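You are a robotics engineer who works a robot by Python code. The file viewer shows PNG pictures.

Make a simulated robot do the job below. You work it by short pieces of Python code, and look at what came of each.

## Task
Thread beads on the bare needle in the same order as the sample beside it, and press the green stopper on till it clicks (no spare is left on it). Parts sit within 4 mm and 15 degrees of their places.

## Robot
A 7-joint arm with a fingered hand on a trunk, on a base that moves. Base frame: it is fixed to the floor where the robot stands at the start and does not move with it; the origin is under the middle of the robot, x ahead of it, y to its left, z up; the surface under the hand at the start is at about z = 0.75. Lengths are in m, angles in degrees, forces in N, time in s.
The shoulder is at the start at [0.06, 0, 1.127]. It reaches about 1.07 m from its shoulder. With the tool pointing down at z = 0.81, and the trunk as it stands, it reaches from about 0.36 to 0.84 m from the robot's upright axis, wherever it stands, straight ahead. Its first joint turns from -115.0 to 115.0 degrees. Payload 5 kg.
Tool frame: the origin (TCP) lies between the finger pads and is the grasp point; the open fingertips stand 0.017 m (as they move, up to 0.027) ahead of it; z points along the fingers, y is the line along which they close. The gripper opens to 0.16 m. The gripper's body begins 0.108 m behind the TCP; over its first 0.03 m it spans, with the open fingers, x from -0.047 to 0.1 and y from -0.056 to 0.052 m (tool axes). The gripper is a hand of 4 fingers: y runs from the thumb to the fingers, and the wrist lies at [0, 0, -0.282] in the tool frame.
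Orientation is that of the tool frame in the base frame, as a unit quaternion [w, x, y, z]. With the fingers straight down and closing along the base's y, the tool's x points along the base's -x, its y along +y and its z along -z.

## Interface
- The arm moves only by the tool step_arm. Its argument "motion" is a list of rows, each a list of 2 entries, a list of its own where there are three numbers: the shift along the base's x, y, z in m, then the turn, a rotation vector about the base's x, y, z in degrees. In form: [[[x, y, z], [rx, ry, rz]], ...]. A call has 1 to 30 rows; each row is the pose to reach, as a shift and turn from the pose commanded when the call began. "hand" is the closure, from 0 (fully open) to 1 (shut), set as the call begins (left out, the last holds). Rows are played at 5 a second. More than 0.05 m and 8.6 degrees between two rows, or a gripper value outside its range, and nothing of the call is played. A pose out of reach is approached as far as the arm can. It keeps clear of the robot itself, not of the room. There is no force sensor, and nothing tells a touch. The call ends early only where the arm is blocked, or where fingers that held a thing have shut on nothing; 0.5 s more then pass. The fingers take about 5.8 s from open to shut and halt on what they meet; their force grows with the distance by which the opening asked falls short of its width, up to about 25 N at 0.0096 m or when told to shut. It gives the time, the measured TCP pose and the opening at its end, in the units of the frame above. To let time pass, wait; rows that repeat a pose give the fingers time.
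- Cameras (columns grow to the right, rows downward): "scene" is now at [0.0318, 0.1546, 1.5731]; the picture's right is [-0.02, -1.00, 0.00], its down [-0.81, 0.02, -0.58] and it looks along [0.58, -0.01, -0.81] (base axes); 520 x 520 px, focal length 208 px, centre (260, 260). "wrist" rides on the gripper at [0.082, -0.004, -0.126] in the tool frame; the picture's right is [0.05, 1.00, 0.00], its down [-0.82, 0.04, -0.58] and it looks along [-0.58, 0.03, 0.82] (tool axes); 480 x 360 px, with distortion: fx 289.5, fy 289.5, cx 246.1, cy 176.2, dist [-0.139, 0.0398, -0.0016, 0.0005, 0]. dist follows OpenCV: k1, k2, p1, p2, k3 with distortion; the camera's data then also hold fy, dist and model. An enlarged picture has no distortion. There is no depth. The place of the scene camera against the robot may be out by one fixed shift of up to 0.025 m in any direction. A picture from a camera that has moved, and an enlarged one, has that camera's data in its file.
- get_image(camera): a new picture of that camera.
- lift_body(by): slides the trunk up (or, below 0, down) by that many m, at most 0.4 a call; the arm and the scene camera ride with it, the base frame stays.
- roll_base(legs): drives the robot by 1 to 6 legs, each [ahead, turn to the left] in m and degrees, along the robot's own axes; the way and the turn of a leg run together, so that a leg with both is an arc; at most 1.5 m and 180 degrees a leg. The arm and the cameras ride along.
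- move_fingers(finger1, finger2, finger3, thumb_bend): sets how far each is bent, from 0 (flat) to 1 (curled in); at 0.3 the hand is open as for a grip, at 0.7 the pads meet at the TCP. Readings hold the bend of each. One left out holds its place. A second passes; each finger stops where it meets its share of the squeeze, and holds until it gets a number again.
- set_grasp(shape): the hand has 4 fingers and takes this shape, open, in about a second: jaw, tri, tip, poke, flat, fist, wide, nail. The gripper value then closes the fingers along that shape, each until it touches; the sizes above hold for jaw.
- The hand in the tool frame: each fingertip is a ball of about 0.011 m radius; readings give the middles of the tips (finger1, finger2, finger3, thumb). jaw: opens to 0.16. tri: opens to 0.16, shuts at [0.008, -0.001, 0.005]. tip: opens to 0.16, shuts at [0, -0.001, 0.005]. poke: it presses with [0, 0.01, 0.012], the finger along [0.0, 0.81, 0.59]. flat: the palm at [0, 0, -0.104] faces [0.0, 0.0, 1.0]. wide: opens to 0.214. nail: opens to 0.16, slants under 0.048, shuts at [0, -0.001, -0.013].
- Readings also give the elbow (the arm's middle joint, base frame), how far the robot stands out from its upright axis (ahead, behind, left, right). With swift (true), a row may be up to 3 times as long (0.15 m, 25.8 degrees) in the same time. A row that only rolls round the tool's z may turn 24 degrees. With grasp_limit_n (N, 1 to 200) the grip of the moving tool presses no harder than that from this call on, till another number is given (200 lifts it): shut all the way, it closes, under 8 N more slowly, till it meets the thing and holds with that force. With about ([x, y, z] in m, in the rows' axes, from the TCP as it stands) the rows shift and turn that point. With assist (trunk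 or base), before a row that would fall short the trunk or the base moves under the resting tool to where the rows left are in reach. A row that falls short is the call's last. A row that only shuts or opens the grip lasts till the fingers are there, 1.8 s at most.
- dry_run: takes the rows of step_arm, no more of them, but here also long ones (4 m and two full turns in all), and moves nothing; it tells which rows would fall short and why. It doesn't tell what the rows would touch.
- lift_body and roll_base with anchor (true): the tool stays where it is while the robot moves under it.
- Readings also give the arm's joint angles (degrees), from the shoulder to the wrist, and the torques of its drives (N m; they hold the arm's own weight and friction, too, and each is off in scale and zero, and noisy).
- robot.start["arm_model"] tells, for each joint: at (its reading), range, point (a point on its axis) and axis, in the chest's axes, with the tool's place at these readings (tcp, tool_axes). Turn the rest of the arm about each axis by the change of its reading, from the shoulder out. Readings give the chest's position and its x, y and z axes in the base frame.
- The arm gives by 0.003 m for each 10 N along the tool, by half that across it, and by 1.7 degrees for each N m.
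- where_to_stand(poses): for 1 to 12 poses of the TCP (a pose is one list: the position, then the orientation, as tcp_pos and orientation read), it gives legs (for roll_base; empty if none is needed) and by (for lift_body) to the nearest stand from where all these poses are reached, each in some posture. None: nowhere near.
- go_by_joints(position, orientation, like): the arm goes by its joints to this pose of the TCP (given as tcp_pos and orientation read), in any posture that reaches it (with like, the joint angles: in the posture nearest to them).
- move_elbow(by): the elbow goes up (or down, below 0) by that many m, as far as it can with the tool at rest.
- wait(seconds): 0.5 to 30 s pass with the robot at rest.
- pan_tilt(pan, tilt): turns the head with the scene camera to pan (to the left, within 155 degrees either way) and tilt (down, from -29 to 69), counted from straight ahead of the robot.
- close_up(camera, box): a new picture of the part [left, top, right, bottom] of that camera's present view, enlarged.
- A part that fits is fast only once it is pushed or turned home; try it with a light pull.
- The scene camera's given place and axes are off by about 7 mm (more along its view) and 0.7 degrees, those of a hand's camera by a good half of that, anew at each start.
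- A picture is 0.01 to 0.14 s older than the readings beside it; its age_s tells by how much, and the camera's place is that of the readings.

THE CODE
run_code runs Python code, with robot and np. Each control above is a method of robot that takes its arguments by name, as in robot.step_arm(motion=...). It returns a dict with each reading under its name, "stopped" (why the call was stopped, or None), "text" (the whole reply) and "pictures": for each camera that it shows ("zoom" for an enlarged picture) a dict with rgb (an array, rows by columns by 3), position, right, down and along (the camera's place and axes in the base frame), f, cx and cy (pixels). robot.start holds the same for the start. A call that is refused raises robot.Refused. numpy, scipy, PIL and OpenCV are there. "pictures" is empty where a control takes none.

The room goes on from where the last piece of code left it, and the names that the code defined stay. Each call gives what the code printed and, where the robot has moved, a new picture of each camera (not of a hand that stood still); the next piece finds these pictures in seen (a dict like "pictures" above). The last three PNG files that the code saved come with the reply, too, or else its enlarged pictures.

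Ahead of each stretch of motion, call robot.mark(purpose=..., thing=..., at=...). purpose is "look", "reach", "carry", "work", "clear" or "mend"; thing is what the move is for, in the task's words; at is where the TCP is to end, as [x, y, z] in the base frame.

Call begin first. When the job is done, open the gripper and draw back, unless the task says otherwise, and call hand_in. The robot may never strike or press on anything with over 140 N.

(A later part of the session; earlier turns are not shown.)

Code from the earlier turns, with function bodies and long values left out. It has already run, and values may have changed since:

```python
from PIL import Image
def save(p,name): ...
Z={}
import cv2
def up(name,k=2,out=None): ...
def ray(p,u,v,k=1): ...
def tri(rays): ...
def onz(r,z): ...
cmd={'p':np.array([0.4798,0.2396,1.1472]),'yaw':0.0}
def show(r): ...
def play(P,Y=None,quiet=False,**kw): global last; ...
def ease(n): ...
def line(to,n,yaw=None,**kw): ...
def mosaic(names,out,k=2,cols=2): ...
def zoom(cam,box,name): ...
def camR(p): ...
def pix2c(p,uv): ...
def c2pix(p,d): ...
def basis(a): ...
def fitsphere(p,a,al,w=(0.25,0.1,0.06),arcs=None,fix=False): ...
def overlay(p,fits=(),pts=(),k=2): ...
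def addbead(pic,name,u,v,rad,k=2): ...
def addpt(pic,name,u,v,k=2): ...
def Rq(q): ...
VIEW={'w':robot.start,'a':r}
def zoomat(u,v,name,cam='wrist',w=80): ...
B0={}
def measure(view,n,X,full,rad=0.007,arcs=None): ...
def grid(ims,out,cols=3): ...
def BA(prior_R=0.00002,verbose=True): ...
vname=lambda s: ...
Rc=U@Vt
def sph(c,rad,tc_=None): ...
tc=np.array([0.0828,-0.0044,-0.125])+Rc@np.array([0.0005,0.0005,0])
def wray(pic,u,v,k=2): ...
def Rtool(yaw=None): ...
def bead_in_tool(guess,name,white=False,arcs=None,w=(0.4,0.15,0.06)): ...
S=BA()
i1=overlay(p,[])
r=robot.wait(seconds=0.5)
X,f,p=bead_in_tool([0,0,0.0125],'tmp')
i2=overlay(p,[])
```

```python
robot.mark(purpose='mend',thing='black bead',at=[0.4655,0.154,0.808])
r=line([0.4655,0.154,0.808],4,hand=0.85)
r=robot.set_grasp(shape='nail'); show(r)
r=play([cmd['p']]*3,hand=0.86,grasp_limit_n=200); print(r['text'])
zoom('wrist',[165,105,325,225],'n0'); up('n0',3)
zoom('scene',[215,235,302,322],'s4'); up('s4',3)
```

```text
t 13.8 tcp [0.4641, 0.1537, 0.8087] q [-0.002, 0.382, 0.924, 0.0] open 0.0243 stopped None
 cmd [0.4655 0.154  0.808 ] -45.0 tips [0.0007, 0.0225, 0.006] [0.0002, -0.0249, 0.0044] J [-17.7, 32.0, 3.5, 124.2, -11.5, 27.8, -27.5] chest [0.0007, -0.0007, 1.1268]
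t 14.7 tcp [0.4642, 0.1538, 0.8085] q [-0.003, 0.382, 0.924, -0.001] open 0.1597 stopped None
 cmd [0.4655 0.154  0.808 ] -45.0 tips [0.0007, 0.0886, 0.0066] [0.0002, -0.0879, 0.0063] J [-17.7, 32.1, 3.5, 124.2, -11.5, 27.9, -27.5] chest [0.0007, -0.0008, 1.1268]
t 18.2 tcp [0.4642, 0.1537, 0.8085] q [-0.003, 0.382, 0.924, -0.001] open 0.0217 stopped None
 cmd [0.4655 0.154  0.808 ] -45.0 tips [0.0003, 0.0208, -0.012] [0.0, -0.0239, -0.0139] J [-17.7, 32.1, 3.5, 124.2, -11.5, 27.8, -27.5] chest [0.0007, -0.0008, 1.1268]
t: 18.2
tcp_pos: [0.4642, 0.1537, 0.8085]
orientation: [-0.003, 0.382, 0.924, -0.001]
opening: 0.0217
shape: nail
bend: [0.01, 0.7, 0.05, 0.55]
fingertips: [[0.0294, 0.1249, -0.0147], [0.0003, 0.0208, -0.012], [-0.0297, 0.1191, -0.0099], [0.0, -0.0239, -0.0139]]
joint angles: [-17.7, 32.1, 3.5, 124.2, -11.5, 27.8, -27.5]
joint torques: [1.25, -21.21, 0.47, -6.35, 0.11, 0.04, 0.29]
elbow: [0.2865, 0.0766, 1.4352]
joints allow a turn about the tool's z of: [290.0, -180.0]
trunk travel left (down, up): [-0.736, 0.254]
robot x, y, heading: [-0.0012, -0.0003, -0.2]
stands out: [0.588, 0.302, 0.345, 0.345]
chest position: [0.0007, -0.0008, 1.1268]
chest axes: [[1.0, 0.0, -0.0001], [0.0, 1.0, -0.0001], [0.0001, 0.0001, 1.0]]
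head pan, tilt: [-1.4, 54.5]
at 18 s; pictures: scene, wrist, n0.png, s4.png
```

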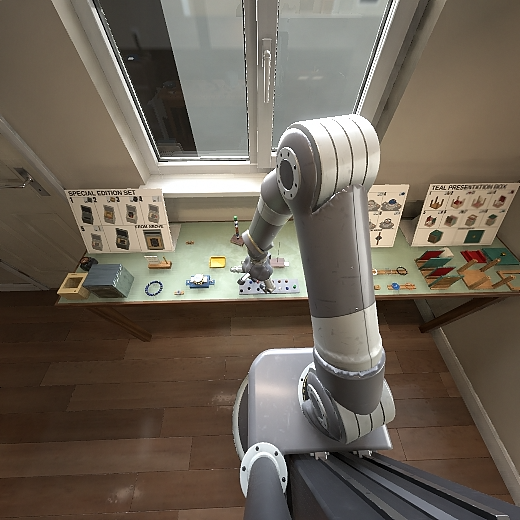

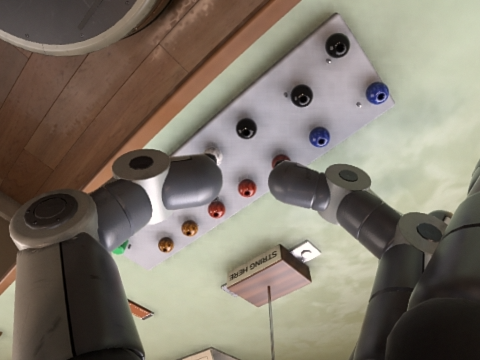

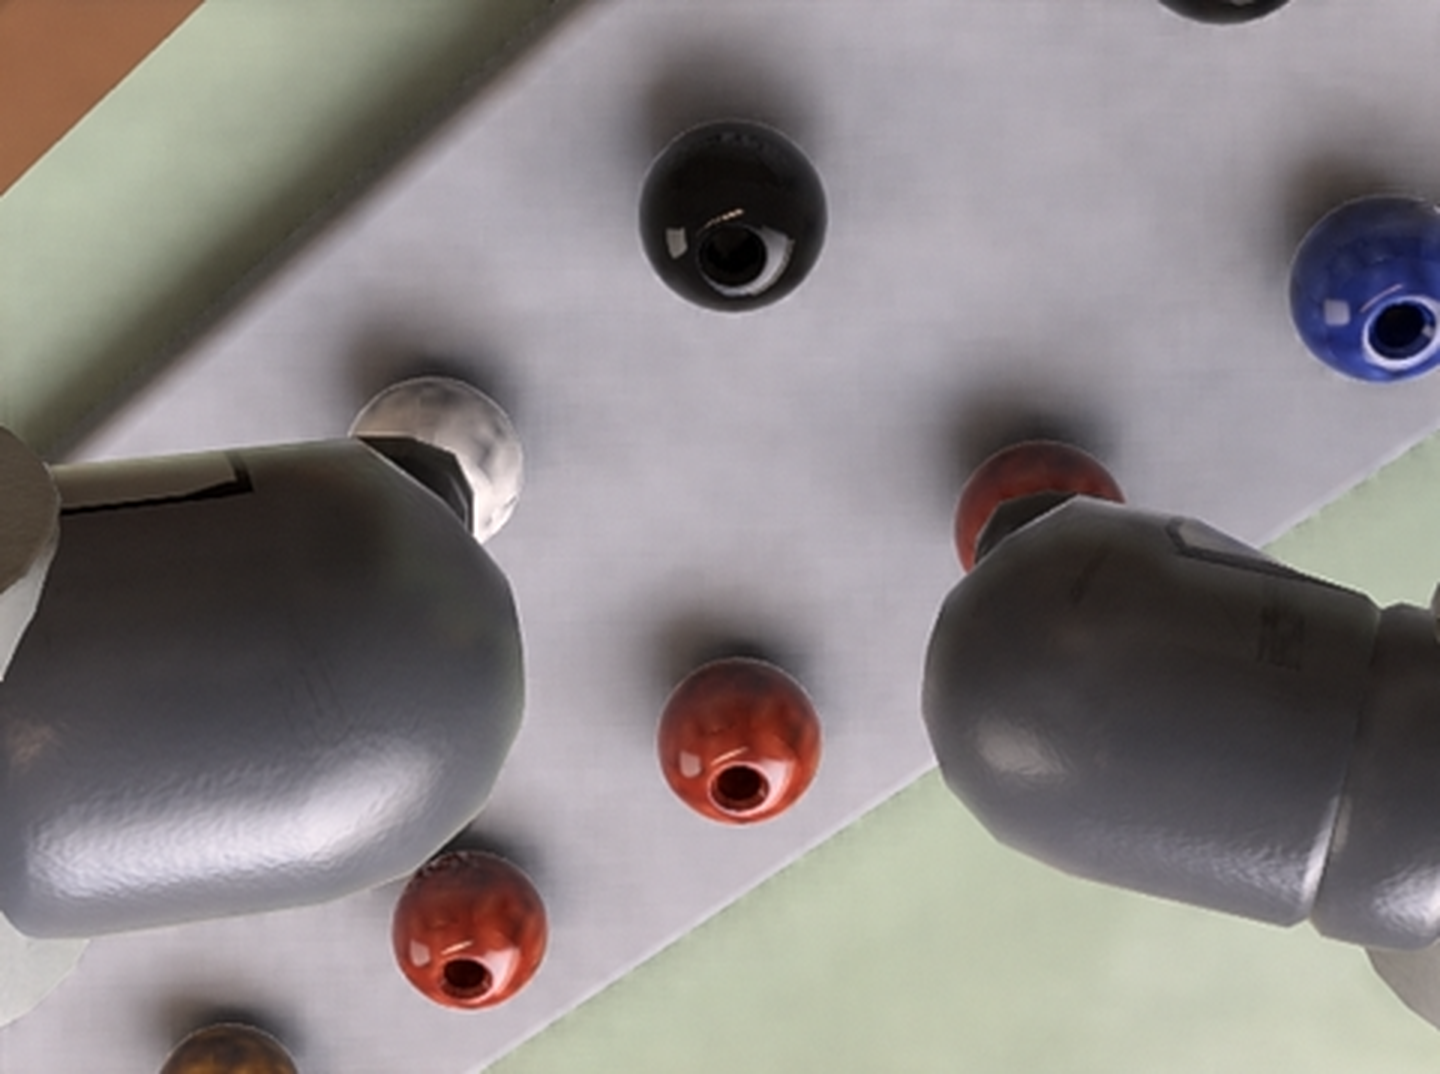

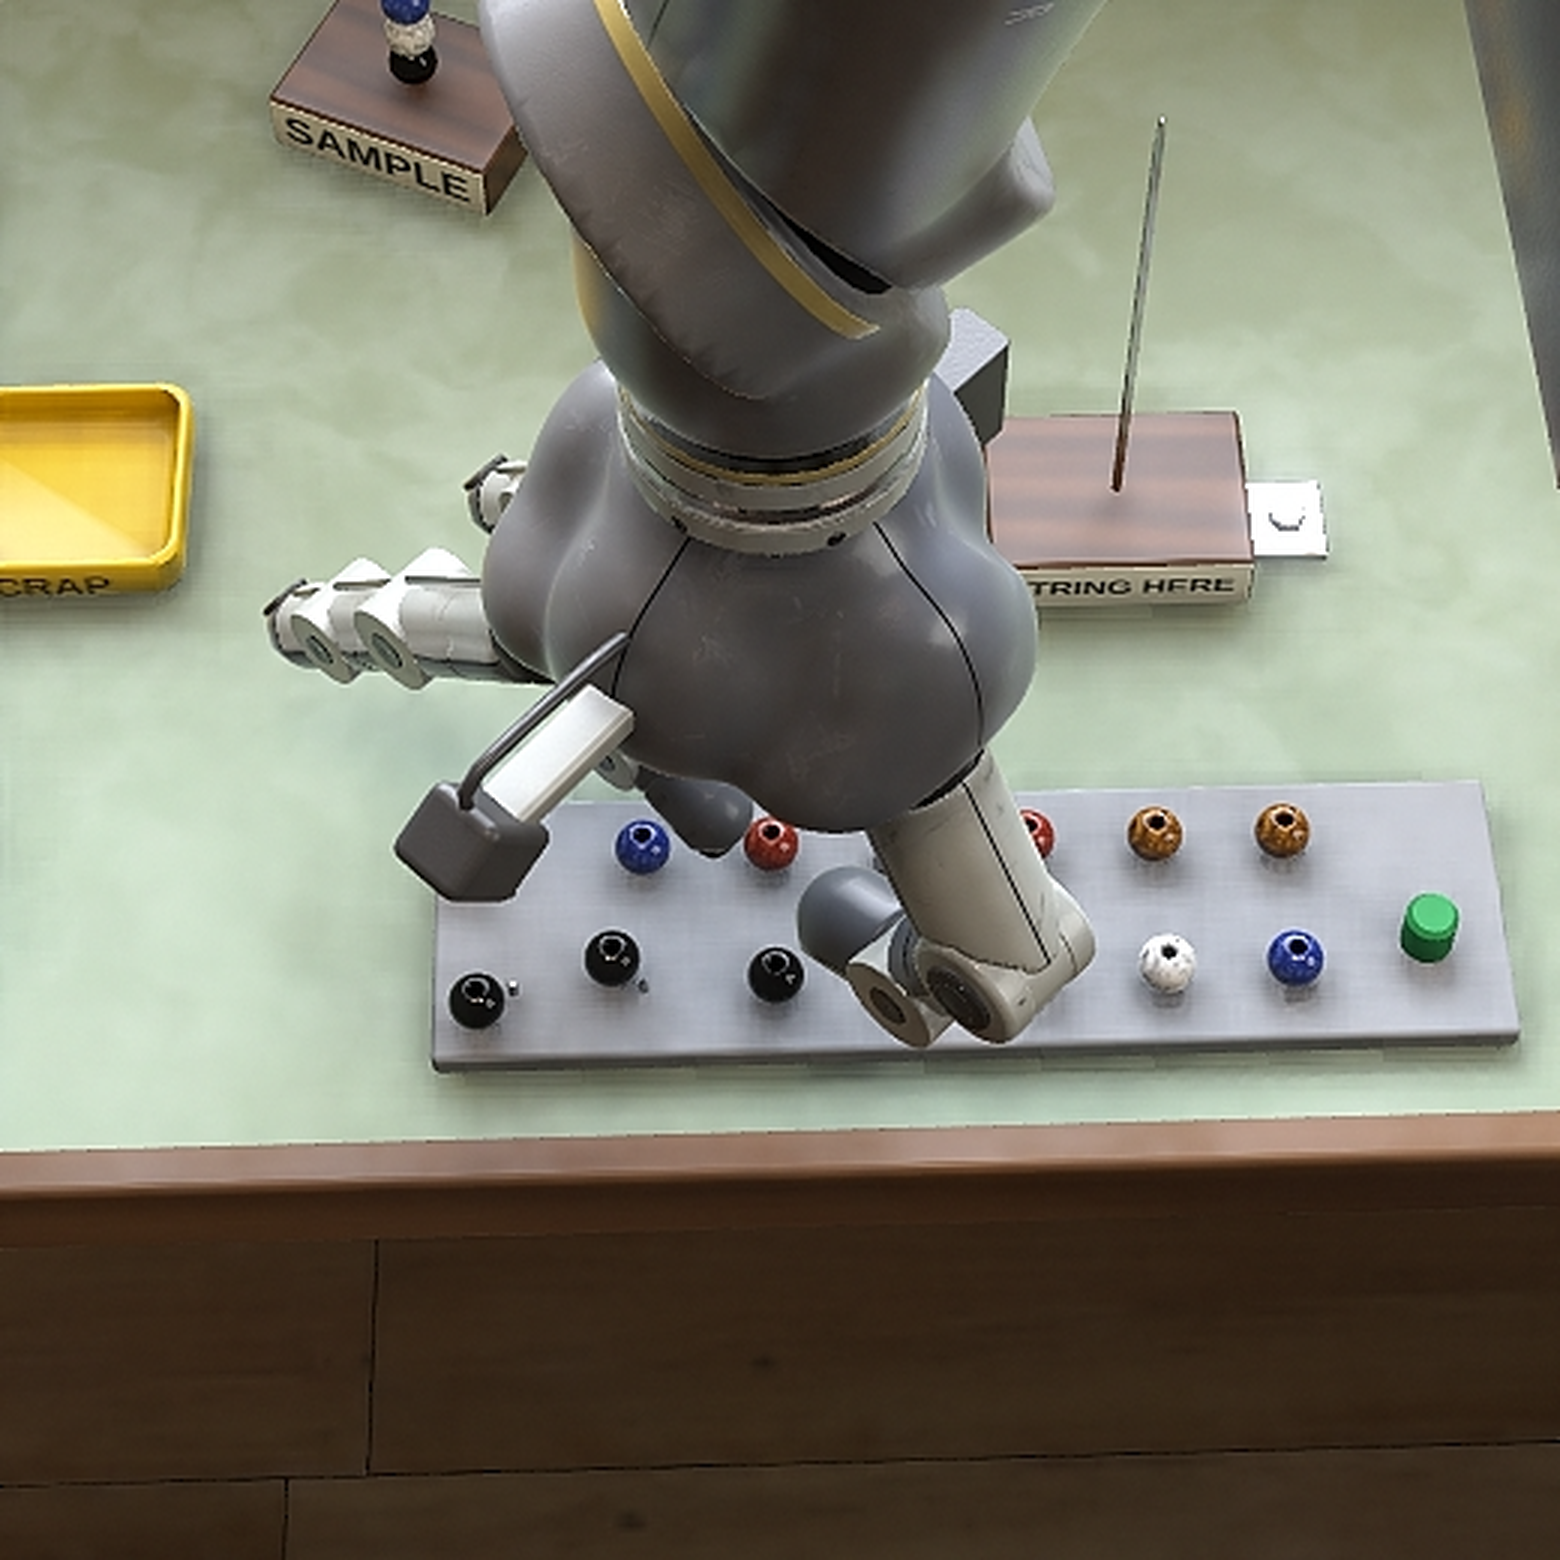

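```python
zoom('wrist',[260,135,380,225],'nf'); zoom('wrist',[105,138,225,228],'nt'); zoom('wrist',[205,145,285,205],'nn')
def onx(p,u,v,k,x=0.0):
    d=Rc@pix2c(p,[(u+.5)/k-.5,(v+.5)/k-.5])[0]; return tc+d*(x-tc[0])/d[0]
def gam(p,k=3,g=0.6):
    im=cv2.resize(p['rgb'],None,fx=k,fy=k,interpolation=cv2.INTER_CUBIC); return (255*(im/255.)**g).astype(np.uint8)
for n in ['nf','nt','nn']: Image.fromarray(gam(Z[n])).save(n+'.png')
for uv in [(472,520),(975,565),(525,680),(922,695)]: print(onx(Z['n0'],*uv,3))
```

```text
[ 0.     -0.0154  0.0026]
[0.     0.0145 0.    ]
[ 0.     -0.0112 -0.0133]
[ 0.      0.0105 -0.0131]
at 18 s; pictures: nf.png, nt.png, nn.png
```

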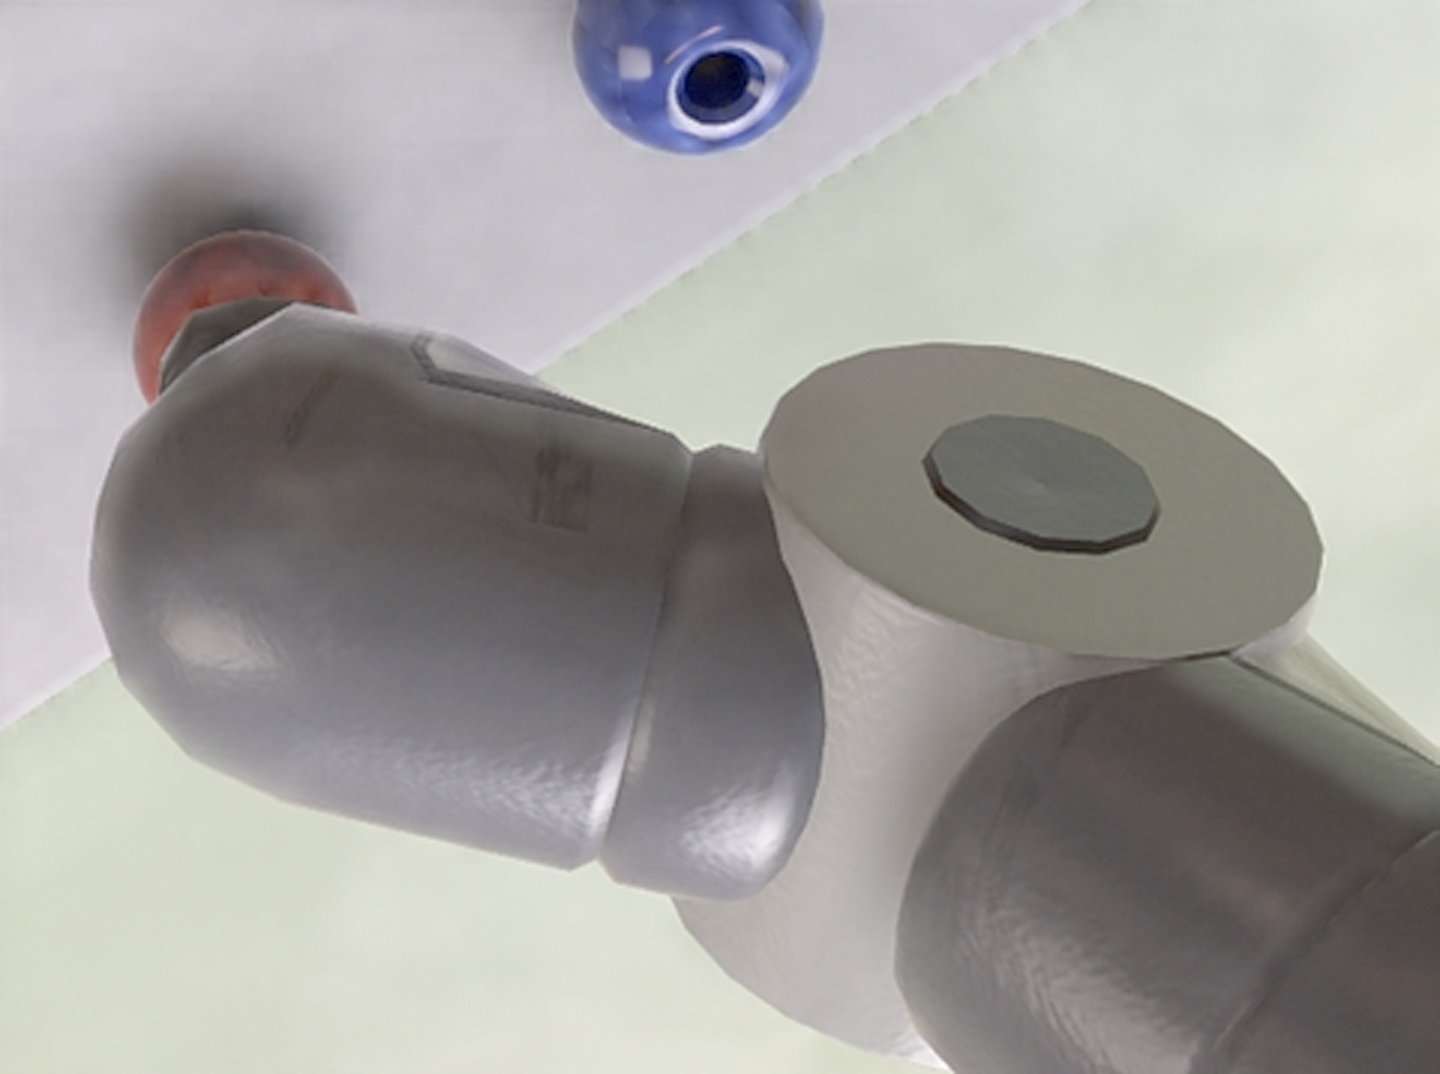

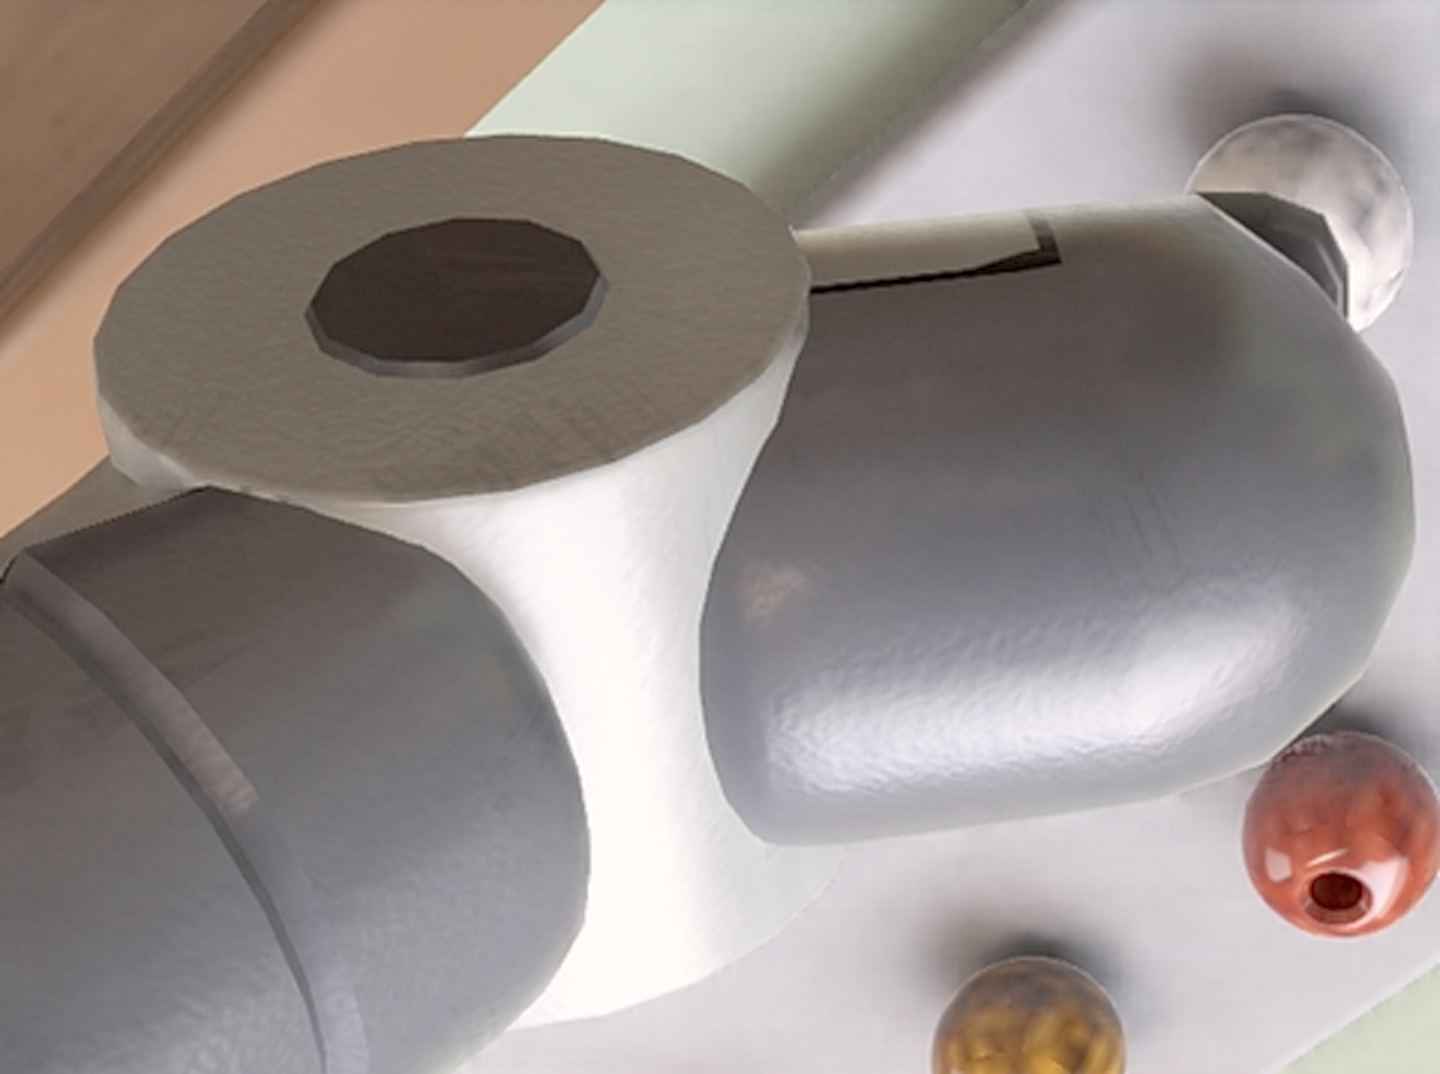

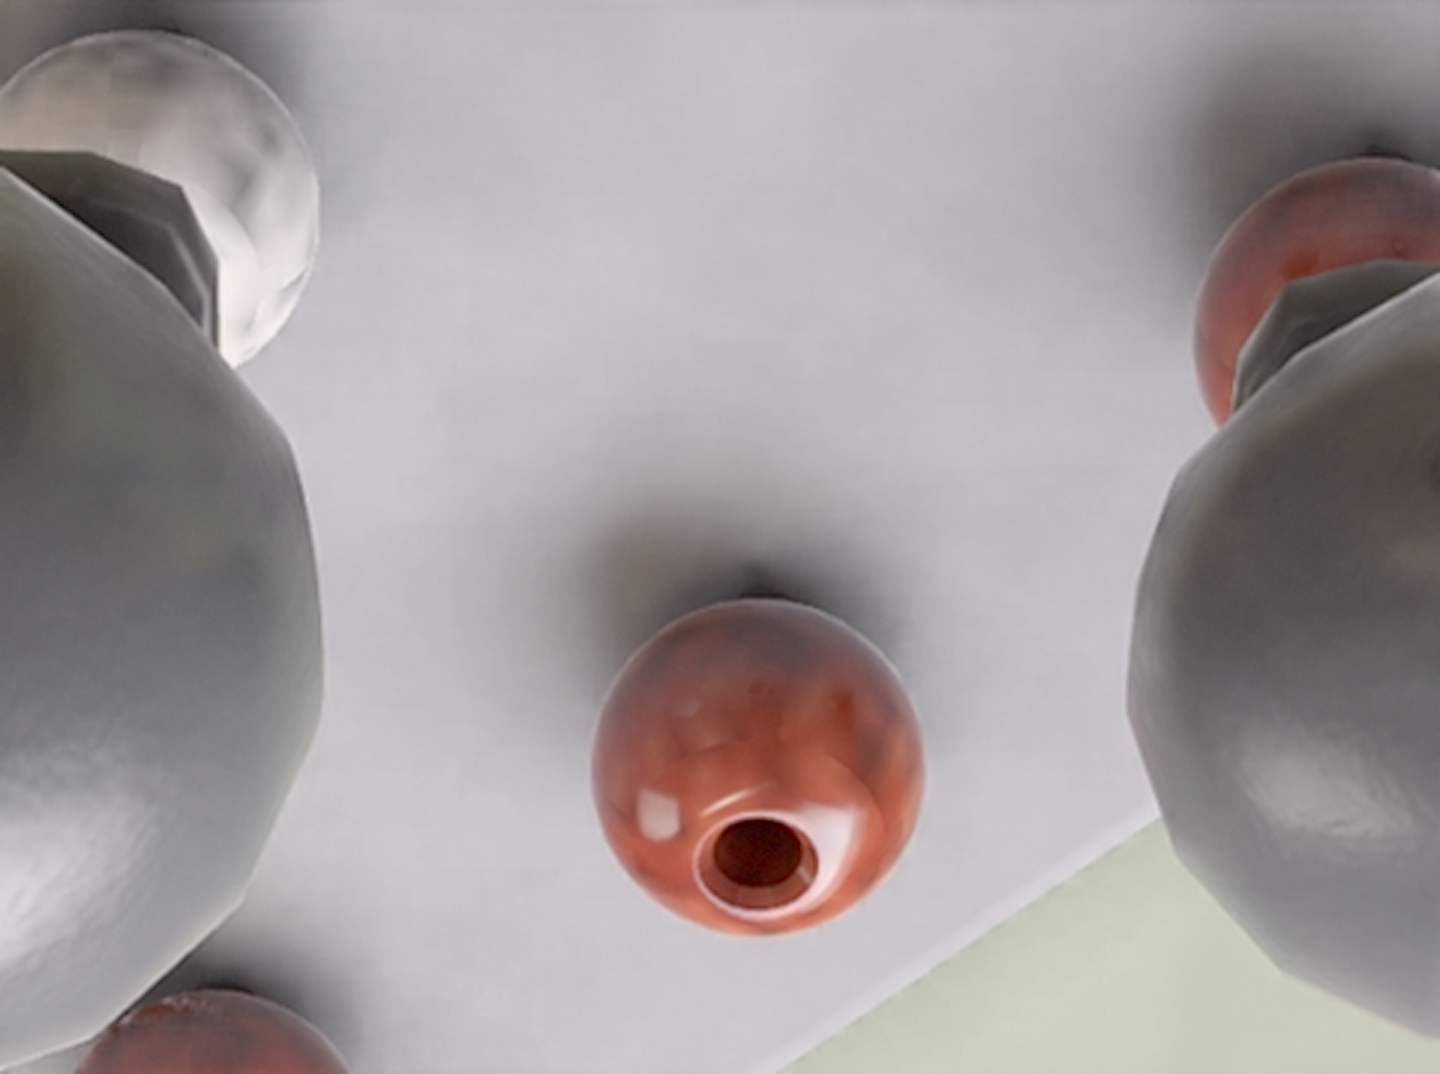

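```python
def circ(P):
    P=np.array(P)[:,1:];A=np.c_[2*P,np.ones(len(P))];x=np.linalg.lstsq(A,(P**2).sum(1),rcond=None)[0];return x[:2],np.sqrt(x[2]+x[:2]@x[:2])
for n,near,far in [('nf',[(758,445),(830,358),(930,342),(1100,365),(1270,460),(1323,550),(1270,642),(1100,655),(900,595),(790,520)],[(675,905),(725,978),(825,1037),(935,1068)]),
                   ('nt',[(93,350),(170,230),(360,155),(520,133),(680,155),(795,230),(770,380),(620,460),(440,502),(250,492),(130,440)],[(840,860),(780,935),(700,982),(610,1015),(520,1026)])]:
    for w in [0.010,0.011,0.012,0.013,0.014]:
        c,rr=circ([onx(Z[n],*uv,3,w) for uv in near]); print(n,w,c,round(rr,4),[round(np.linalg.norm(onx(Z[n],*uv,3,-w)[1:]-c)-rr,4) for uv in far])
for uv in [(85,152),(183,187),(218,265),(219,345),(1405,261),(1288,283),(1240,350),(1232,410)]:
    print(uv,[onx(Z['nn'],*uv,3,x) for x in (0,0.002,0.005,0.007)])
```

```text
nf 0.01 [ 0.0461 -0.0192] 0.0106 [np.float64(0.0004), np.float64(0.0011), np.float64(0.0011), np.float64(0.001)]
nf 0.011 [ 0.0454 -0.0207] 0.0105 [np.float64(-0.0008), np.float64(-0.001), np.float64(-0.0014), np.float64(-0.0015)]
nf 0.012 [ 0.0447 -0.0222] 0.0103 [np.float64(-0.0013), np.float64(-0.0028), np.float64(-0.004), np.float64(-0.0039)]
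nf 0.013 [ 0.0441 -0.0236] 0.0102 [np.float64(-0.001), np.float64(-0.0039), np.float64(-0.0065), np.float64(-0.006)]
nf 0.014 [ 0.0434 -0.0251] 0.01 [np.float64(0.0001), np.float64(-0.0039), np.float64(-0.0084), np.float64(-0.0071)]
nt 0.01 [-0.0483 -0.0159] 0.0134 [np.float64(0.0041), np.float64(0.0058), np.float64(0.0064), np.float64(0.0067), np.float64(0.0064)]
nt 0.011 [-0.0477 -0.0175] 0.0132 [np.float64(0.0022), np.float64(0.0035), np.float64(0.0039), np.float64(0.0042), np.float64(0.0039)]
nt 0.012 [-0.0471 -0.019 ] 0.013 [np.float64(0.0005), np.float64(0.0013), np.float64(0.0015), np.float64(0.0017), np.float64(0.0014)]
nt 0.013 [-0.0465 -0.0205] 0.0128 [np.float64(-0.0008), np.float64(-0.0007), np.float64(-0.0009), np.float64(-0.0008), np.float64(-0.001)]
nt 0.014 [-0.0459 -0.022 ] 0.0126 [np.float64(-0.0016), np.float64(-0.0025), np.float64(-0.0032), np.float64(-0.0034), np.float64(-0.0034)]
(85, 152) [array([ 0.    , -0.0201,  0.0117]), array([ 0.002 , -0.0197,  0.0084]), array([ 0.005 , -0.0191,  0.0034]), array([ 0.007 , -0.0187,  0.0001])]
(183, 187) [array([ 0.    , -0.017 ,  0.0099]), array([ 0.002 , -0.0166,  0.0066]), array([ 0.005 , -0.0162,  0.0017]), array([ 0.007 , -0.0158, -0.0016])]
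(218, 265) [array([ 0.    , -0.0155,  0.0055]), array([ 0.002 , -0.0152,  0.0023]), array([ 0.005 , -0.0148, -0.0024]), array([ 0.007 , -0.0145, -0.0056])]
(219, 345) [array([ 0.    , -0.0151,  0.0012]), array([ 0.002 , -0.0149, -0.0019]), array([ 0.005 , -0.0144, -0.0065]), array([ 0.007 , -0.0142, -0.0096])]
(1405, 261) [array([0.    , 0.0204, 0.0087]), array([0.002 , 0.0198, 0.0054]), array([0.005 , 0.0189, 0.0005]), array([ 0.007 ,  0.0183, -0.0027])]
(1288, 283) [array([0.    , 0.0166, 0.0071]), array([0.002 , 0.0161, 0.0039]), array([ 0.005 ,  0.0154, -0.0009]), array([ 0.007 ,  0.0149, -0.0041])]
(1240, 350) [array([0.    , 0.0149, 0.0032]), array([0.002 , 0.0144, 0.0001]), array([ 0.005 ,  0.0138, -0.0046]), array([ 0.007 ,  0.0133, -0.0077])]
(1232, 410) [array([0.    , 0.0144, 0.    ]), array([ 0.002,  0.014, -0.003]), array([ 0.005 ,  0.0133, -0.0076]), array([ 0.007 ,  0.0128, -0.0106])]
at 18 s; pictures: none, as the robot has not moved
```

```python
c0,R0,_=S['cam']['w']
S['stop']=onz(wray('w2',180,297),S['zb']-0.00635+0.0145); print(S['stop'])
def segd(P,a,b):
    t=np.clip((P-a)@(b-a)/((b-a)@(b-a)),0,1);return np.linalg.norm(P-a-t[:,None]*(b-a),axis=1)
th=np.radians(np.arange(0,360,15.))
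BP=np.vstack([np.c_[np.sqrt(0.007**2-z*z)*np.cos(th),np.sqrt(0.007**2-z*z)*np.sin(th),0*th+z] for z in [0,0.002,0.004,0.005,0.006,0.00635]])
SP=np.c_[0.0065*np.cos(th),0.0065*np.sin(th),0*th]
def clearance(n,yaw,present,zt=-0.002):
    R=Rtool(yaw);T=np.r_[S[n][:2],S['zb']]-R@np.array([0,0,zt]);best=[(1,''),(1,'')]
    for m in present:
        if m==n: continue
        P=((SP if m=='stop' else BP)+S[m]-T)@R
        for sh in (0,0.004,0.008):
            for sg,ball,dip,pip,rad in [(1,(0.0215,-0.012),(0.046,-0.02),(0.07,-0.045),0.011),(-1,(0.024,-0.0139),(0.0467,-0.02),(0.075,-0.04),0.0128)]:
                a,b,c=[np.array([0,sg*(q[0]-sh),q[1]]) for q in (ball,dip,pip)]
                d=min(segd(P,a,b).min(),segd(P,b,c).min())-rad
                dr=np.linalg.norm(P[:,1:]-b[1:],axis=1)-rad;dx=abs(P[:,0])-rad
                d2=np.where((dr>0)&(dx>0),np.hypot(dr,dx),np.maximum(dr,dx)).min()
                best[0]=min(best[0],(d,m));best[1]=min(best[1],(d2,m))
    return best
order=['bk3','wh1','blue3','bk2','red1','amb1','red2','wh2','blue2','wh3','bk1','stop']
present=list(B0)+['stop']
for n in order:
    print(n,' '.join('%d:%.1f/%.1f'%(y,*[1000*c[0] for c in clearance(n,y,present)]) for y in (-90,-80,-70,-65,-60,-55,-45,-35,-30,-25,-15,0)))
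    present.remove(n)
```

```text
[ 0.4702 -0.0077  0.7714]
bk3 -90:-3.8/0.7 -80:-2.7/0.7 -70:0.3/0.7 -65:2.1/0.7 -60:2.1/0.7 -55:0.7/0.7 -45:0.2/0.7 -35:2.2/0.7 -30:0.4/1.1 -25:-1.2/0.7 -15:-4.1/-0.0 0:-6.2/-0.5
wh1 -90:-3.9/0.7 -80:-2.7/0.7 -70:0.4/0.8 -65:2.2/0.7 -60:1.9/0.7 -55:0.5/0.7 -45:0.1/0.7 -35:2.1/0.7 -30:0.4/1.3 -25:-1.2/0.7 -15:-4.2/-0.2 0:-6.1/-0.6
blue3 -90:-4.0/0.7 -80:-2.7/0.7 -70:0.4/0.9 -65:2.2/0.7 -60:1.7/0.7 -55:0.3/0.7 -45:-0.1/0.7 -35:2.6/0.7 -30:1.7/1.2 -25:0.0/1.6 -15:-3.0/-2.2 0:-7.4/-2.9
bk2 -90:-3.3/1.4 -80:-0.4/2.4 -70:2.9/5.5 -65:4.7/5.3 -60:5.9/2.6 -55:3.6/0.7 -45:0.2/0.7 -35:-0.3/0.7 -30:0.6/0.7 -25:2.3/0.7 -15:4.2/3.4 0:-1.2/0.8
red1 -90:17.9/28.5 -80:15.5/24.1 -70:13.0/19.7 -65:11.7/17.4 -60:10.4/15.0 -55:9.2/12.6 -45:5.8/8.0 -35:2.2/3.7 -30:0.5/1.9 -25:-1.2/0.7 -15:-4.1/-0.2 0:-6.1/-0.6
amb1 -90:-5.1/-1.1 -80:-3.9/-1.1 -70:-0.9/-0.9 -65:1.0/-0.1 -60:2.8/1.7 -55:4.8/4.0 -45:5.8/7.9 -35:2.1/3.6 -30:0.4/1.9 -25:-1.2/0.7 -15:-4.2/-0.2 0:-6.1/-0.6
red2 -90:15.3/12.7 -80:9.9/6.4 -70:4.6/0.2 -65:2.2/-1.1 -60:0.1/-1.1 -55:-1.3/-1.1 -45:-1.7/-1.1 -35:1.1/-1.1 -30:0.4/-0.8 -25:-1.3/0.7 -15:-4.2/-0.2 0:-6.1/-0.6
wh2 -90:-3.9/0.7 -80:-2.7/0.7 -70:0.3/0.8 -65:2.2/2.0 -60:4.1/4.0 -55:6.1/6.3 -45:5.8/7.9 -35:2.1/3.6 -30:0.4/1.9 -25:-1.2/0.7 -15:-4.2/-0.2 0:-6.1/-0.6
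blue2 -90:24.0/21.5 -80:27.9/28.1 -70:25.6/29.8 -65:24.3/27.2 -60:22.7/24.6 -55:20.8/21.9 -45:16.9/16.3 -35:12.3/10.5 -30:9.8/7.5 -25:7.3/4.7 -15:2.7/0.7 0:-1.2/0.7
wh3 -90:16.9/15.0 -80:11.5/8.8 -70:6.3/2.6 -65:3.9/0.7 -60:1.9/0.7 -55:0.5/0.7 -45:0.1/0.7 -35:2.9/0.7 -30:5.0/1.3 -25:7.5/4.1 -15:10.4/5.7 0:3.1/2.7
bk1 -90:-2.3/0.7 -80:-2.5/0.7 -70:-0.0/0.7 -65:1.7/0.7 -60:3.8/2.2 -55:5.9/4.4 -45:10.4/9.8 -35:14.3/15.2 -30:16.1/17.9 -25:17.9/20.5 -15:20.7/25.6 0:24.1/32.9
stop -90:17.0/16.8 -80:12.6/11.1 -70:7.8/5.3 -65:5.4/2.7 -60:3.1/0.7 -55:1.2/0.7 -45:-1.3/0.7 -35:-1.0/0.7 -30:0.3/0.7 -25:2.1/0.7 -15:6.5/4.0 0:13.8/12.6
at 18 s; pictures: none, as the robot has not moved
```

```python
OFF=np.array([0.0015,0.0008,-0.0002]); G=np.array([0,-0.0004,-0.002])
tg=S['bk3']-Rtool(-63)@G+OFF
robot.mark(purpose='reach',thing='black bead',at=list(tg))
r=line(tg+[0,0,0.014],5,yaw=-63)
X,f,p=bead_in_tool(G+[0,0,0.014],'tmp'); Image.fromarray(overlay(p,[f])).save('o.png')
```

```text
t 19.6 tcp [0.4644, 0.1547, 0.7755] q [0.0, 0.522, 0.853, -0.002] open 0.0218 stopped None
 cmd [0.4651 0.1542 0.7751] -63.0 tips [0.0003, 0.0208, -0.012] [0.0, -0.0239, -0.0139] J [-21.5, 36.6, -0.8, 123.5, -4.6, 23.2, -13.3] chest [0.0007, -0.0008, 1.1268]
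tmp inl 0.81 bead in tool [ 0.0006 -0.0004  0.0128] cam [0.4229 0.2228 0.9009]
at 20 s; pictures: scene, wrist, o.png
```

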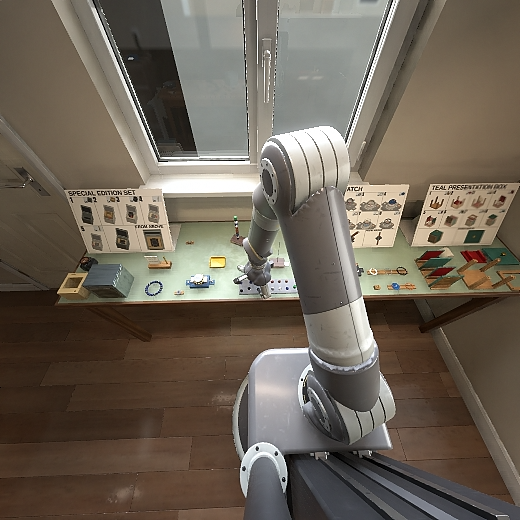

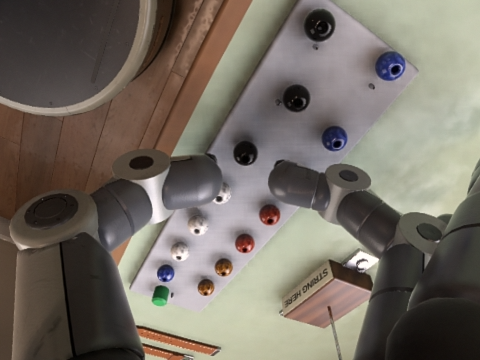

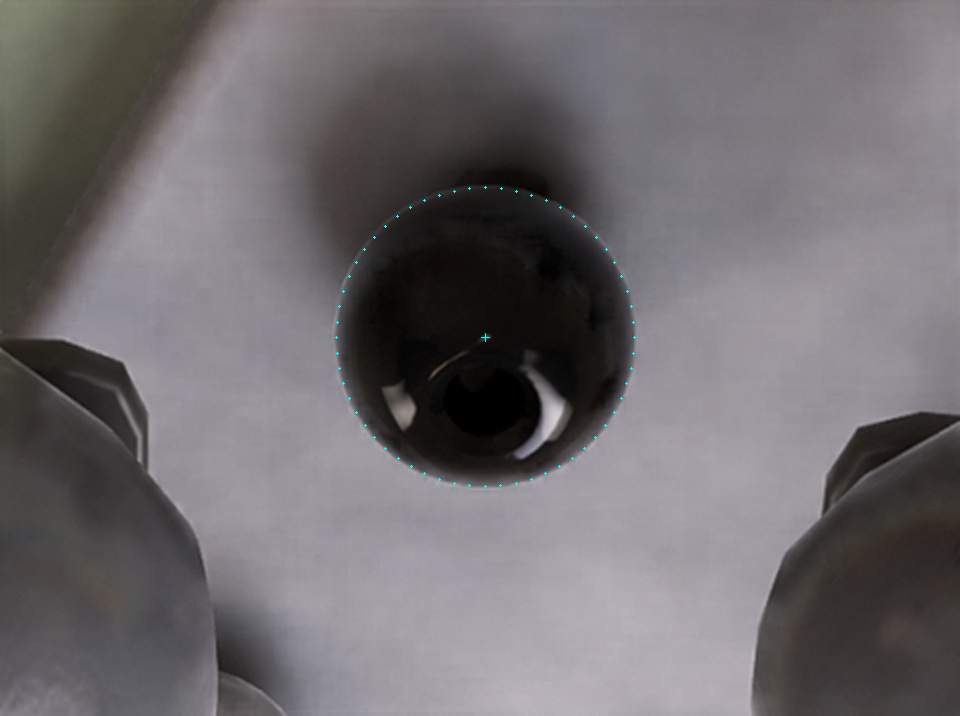

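```python
VIEW['d']=r
ims=[measure('d',n,S[n],seen['wrist']) for n in ['bk1','bk2','blue1','blue2','red2','red3','amb1','amb2','wh2','wh3','blue3']]
zoomat(160,295,'d_stop'); ims.append(Z['d_stop']['rgb'])
grid(ims,'o2.png',4)
st=S['stop'];S=BA();S['stop']=st
c,R,_=S['cam']['d']; Xw=onz((c,R@f['a']),S['zb']); X=tc+Rc@R.T@(Xw-c); print(Xw,X)
r=line(cmd['p']+Rtool()@(X-G),4); print(r['joint torques'],r['fingertips'])
X,f,p=bead_in_tool(G,'tmp'); Image.fromarray(overlay(p,[f])).save('o.png')
```

```text
d_bk1 0.86 [0.4588 0.2246 0.7622]
d_bk2 0.91 [0.4697 0.1911 0.7616]
d_blue1 0.91 [0.4987 0.2285 0.7628]
d_blue2 0.84 [0.5003 0.1836 0.7625]
d_red2 0.83 [0.4999 0.1192 0.7625]
d_red3 0.8 [0.5004 0.086  0.7615]
d_amb1 0.77 [0.5003 0.0534 0.7613]
d_amb2 0.87 [0.5001 0.021  0.7612]
d_wh2 0.71 [0.4632 0.0882 0.7635]
d_wh3 0.88 [0.4634 0.0553 0.7626]
d_blue3 0.77 [0.4639 0.0218 0.7614]
rms 0.6977803507002454 sd [0.0011 0.0016 0.0019 0.0011 0.0035 0.0049 0.0023 0.     0.0001 0.0001 0.0016 0.0017 0.0023 0.0023]
he [-0.0003 -0.0009 -0.0006 -0.0019 -0.001  -0.0003]
zb 0.7633722536857088
R 0.007005034268607188
bias -0.8037704557950553
biasw 0.07100440224432976
base [0.6004 0.0586 0.7688]
tip [0.6004 0.0586 0.9185]
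amb1 [0.4983 0.0569 0.7634]
amb2 [0.4981 0.025  0.7634]
bk1 [0.4577 0.2258 0.7634]
bk2 [0.4682 0.1928 0.7634]
bk3 [0.4624 0.1529 0.7634]
blue1 [0.4974 0.2297 0.7634]
blue2 [0.499  0.1851 0.7634]
blue3 [0.4625 0.0256 0.7634]
red1 [0.4988 0.153  0.7634]
red2 [0.4987 0.121  0.7634]
red3 [0.4985 0.089  0.7634]
wh1 [0.4626 0.1212 0.7634]
wh2 [0.4624 0.0892 0.7634]
wh3 [0.4623 0.0572 0.7634]
a [0.4043 0.2326 1.0962] [ 0.0003 -0.0012  0.0005 -0.0006 -0.0004  0.0004] cam in tool [ 0.0822 -0.0055 -0.1239]
b [0.4005 0.2088 0.9271] [ 0.0007 -0.0002  0.0001  0.0001 -0.0006  0.0006] cam in tool [ 0.083  -0.0056 -0.1253]
c [0.4016 0.209  0.9017] [-0.0016  0.0004  0.0001  0.0001  0.0011 -0.0004] cam in tool [ 0.0827 -0.0061 -0.1245]
d [0.4221 0.2244 0.9007] [ 0.      0.0008 -0.0002 -0.0001 -0.     -0.0003] cam in tool [ 0.081  -0.0064 -0.1253]
w [0.3956 0.234  1.2728] [-0.0001 -0.     -0.0004  0.0001  0.0003 -0.0003] cam in tool [ 0.084  -0.0056 -0.1258]
[0.4623 0.1529 0.7634] [ 0.0009 -0.0004  0.0122]
t 20.7 tcp [0.4641, 0.1545, 0.7624] q [0.001, 0.521, 0.853, -0.001] open 0.0218 stopped None
 cmd [0.4647 0.155  0.7609] -63.0 tips [0.0003, 0.0208, -0.012] [0.0, -0.0239, -0.0139] J [-21.6, 38.7, -0.7, 123.1, -4.2, 21.3, -12.7] chest [0.0007, -0.0008, 1.1268]
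[1.97, -22.31, -0.27, -5.59, 0.29, -0.04, 0.35] [[0.0294, 0.1249, -0.0147], [0.0003, 0.0208, -0.012], [-0.0305, 0.1219, -0.0124], [0.0, -0.0239, -0.0139]]
tmp inl 0.79 bead in tool [-0.0007 -0.0002 -0.0015] cam [0.4213 0.2249 0.886 ]
at 21 s; pictures: scene, wrist, o2.png, o.png
```

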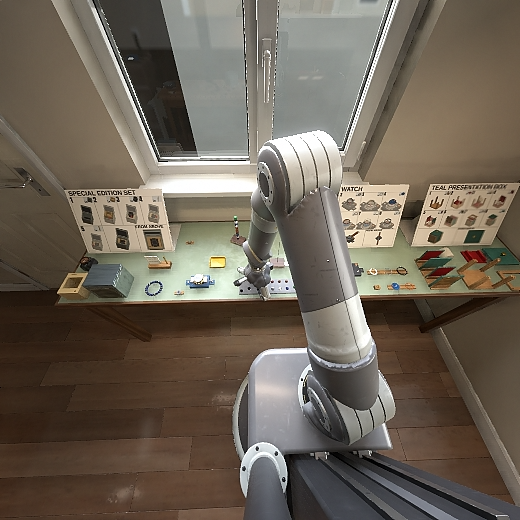

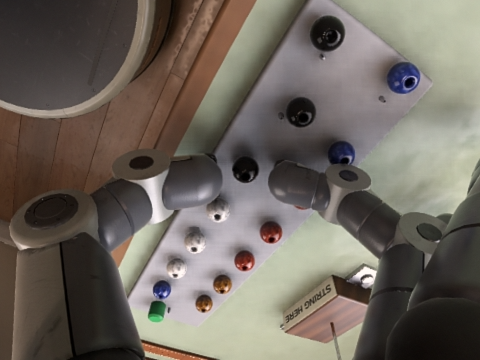

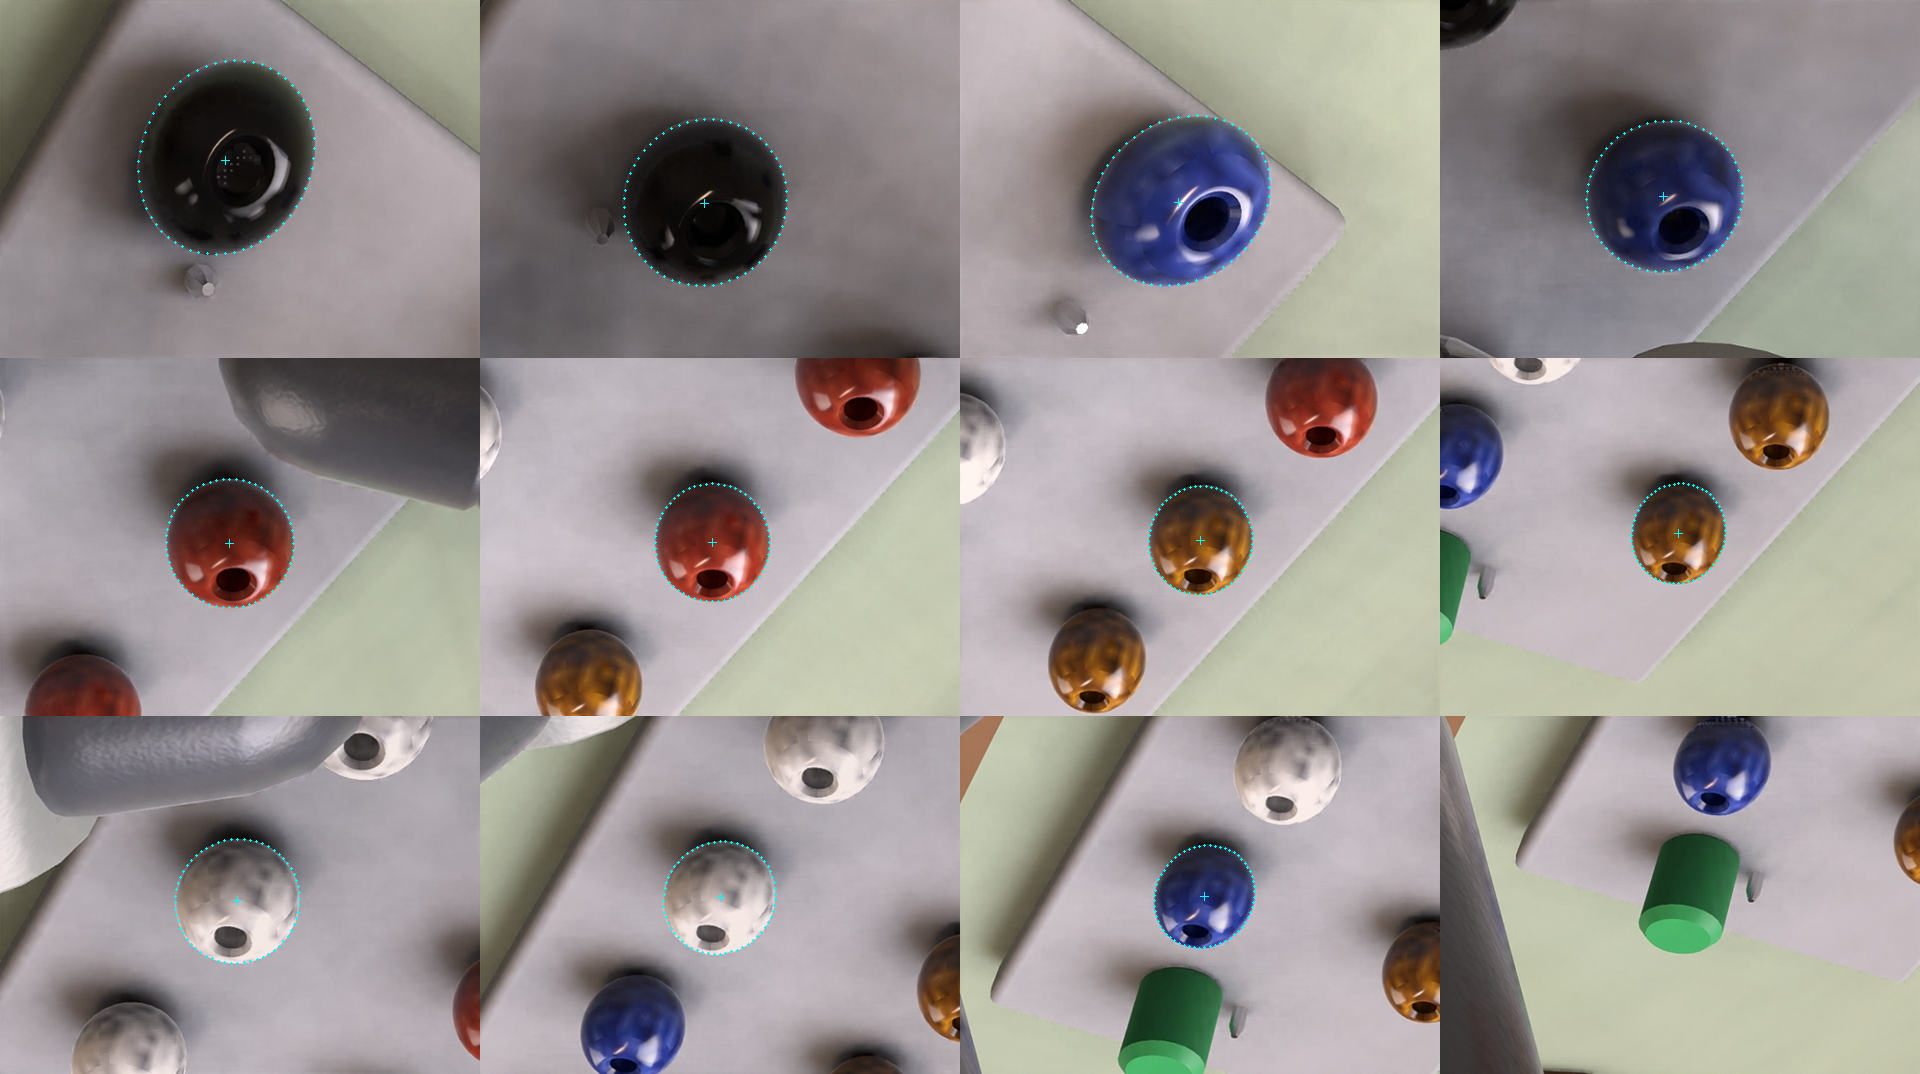

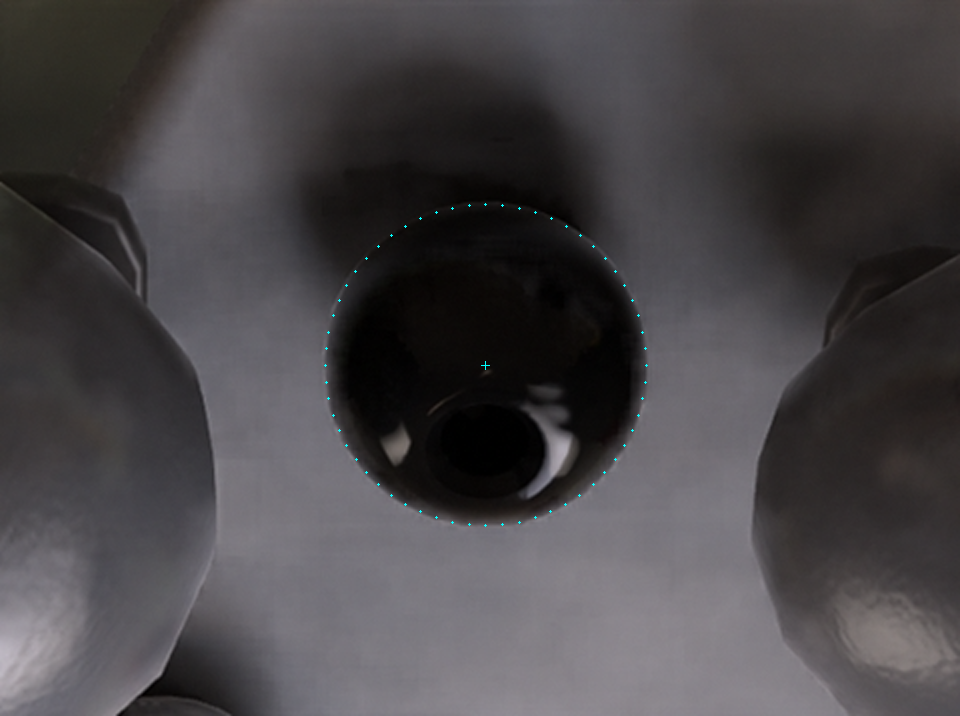

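```python
BOX=[205,139,285,199]
i1=gam(zoom('wrist',BOX,'g0'),2)
r=play([cmd['p']],hand=1.0,grasp_limit_n=5); print(r['joint torques'],r['fingertips'],r['bend'])
i2=gam(zoom('wrist',BOX,'g1'),2)
grid([i1,i2],'o.png')
```

```text
t 22.2 tcp [0.4646, 0.1548, 0.7624] q [0.001, 0.521, 0.853, -0.001] open 0.0053 stopped None
 cmd [0.4647 0.155  0.7609] -63.0 tips [0.0002, 0.0134, -0.0111] [-0.0003, -0.0162, -0.0139] J [-21.6, 38.7, -0.7, 123.0, -4.2, 21.3, -12.7] chest [0.0008, -0.0007, 1.1268]
[1.77, -21.16, -0.39, -4.52, 0.15, 0.37, 0.37] [[0.0299, 0.1139, -0.006], [0.0002, 0.0134, -0.0111], [-0.0297, 0.1136, -0.0061], [-0.0003, -0.0162, -0.0139]] [0.1, 0.73, 0.11, 0.59]
at 22 s; pictures: scene, wrist, o.png
```

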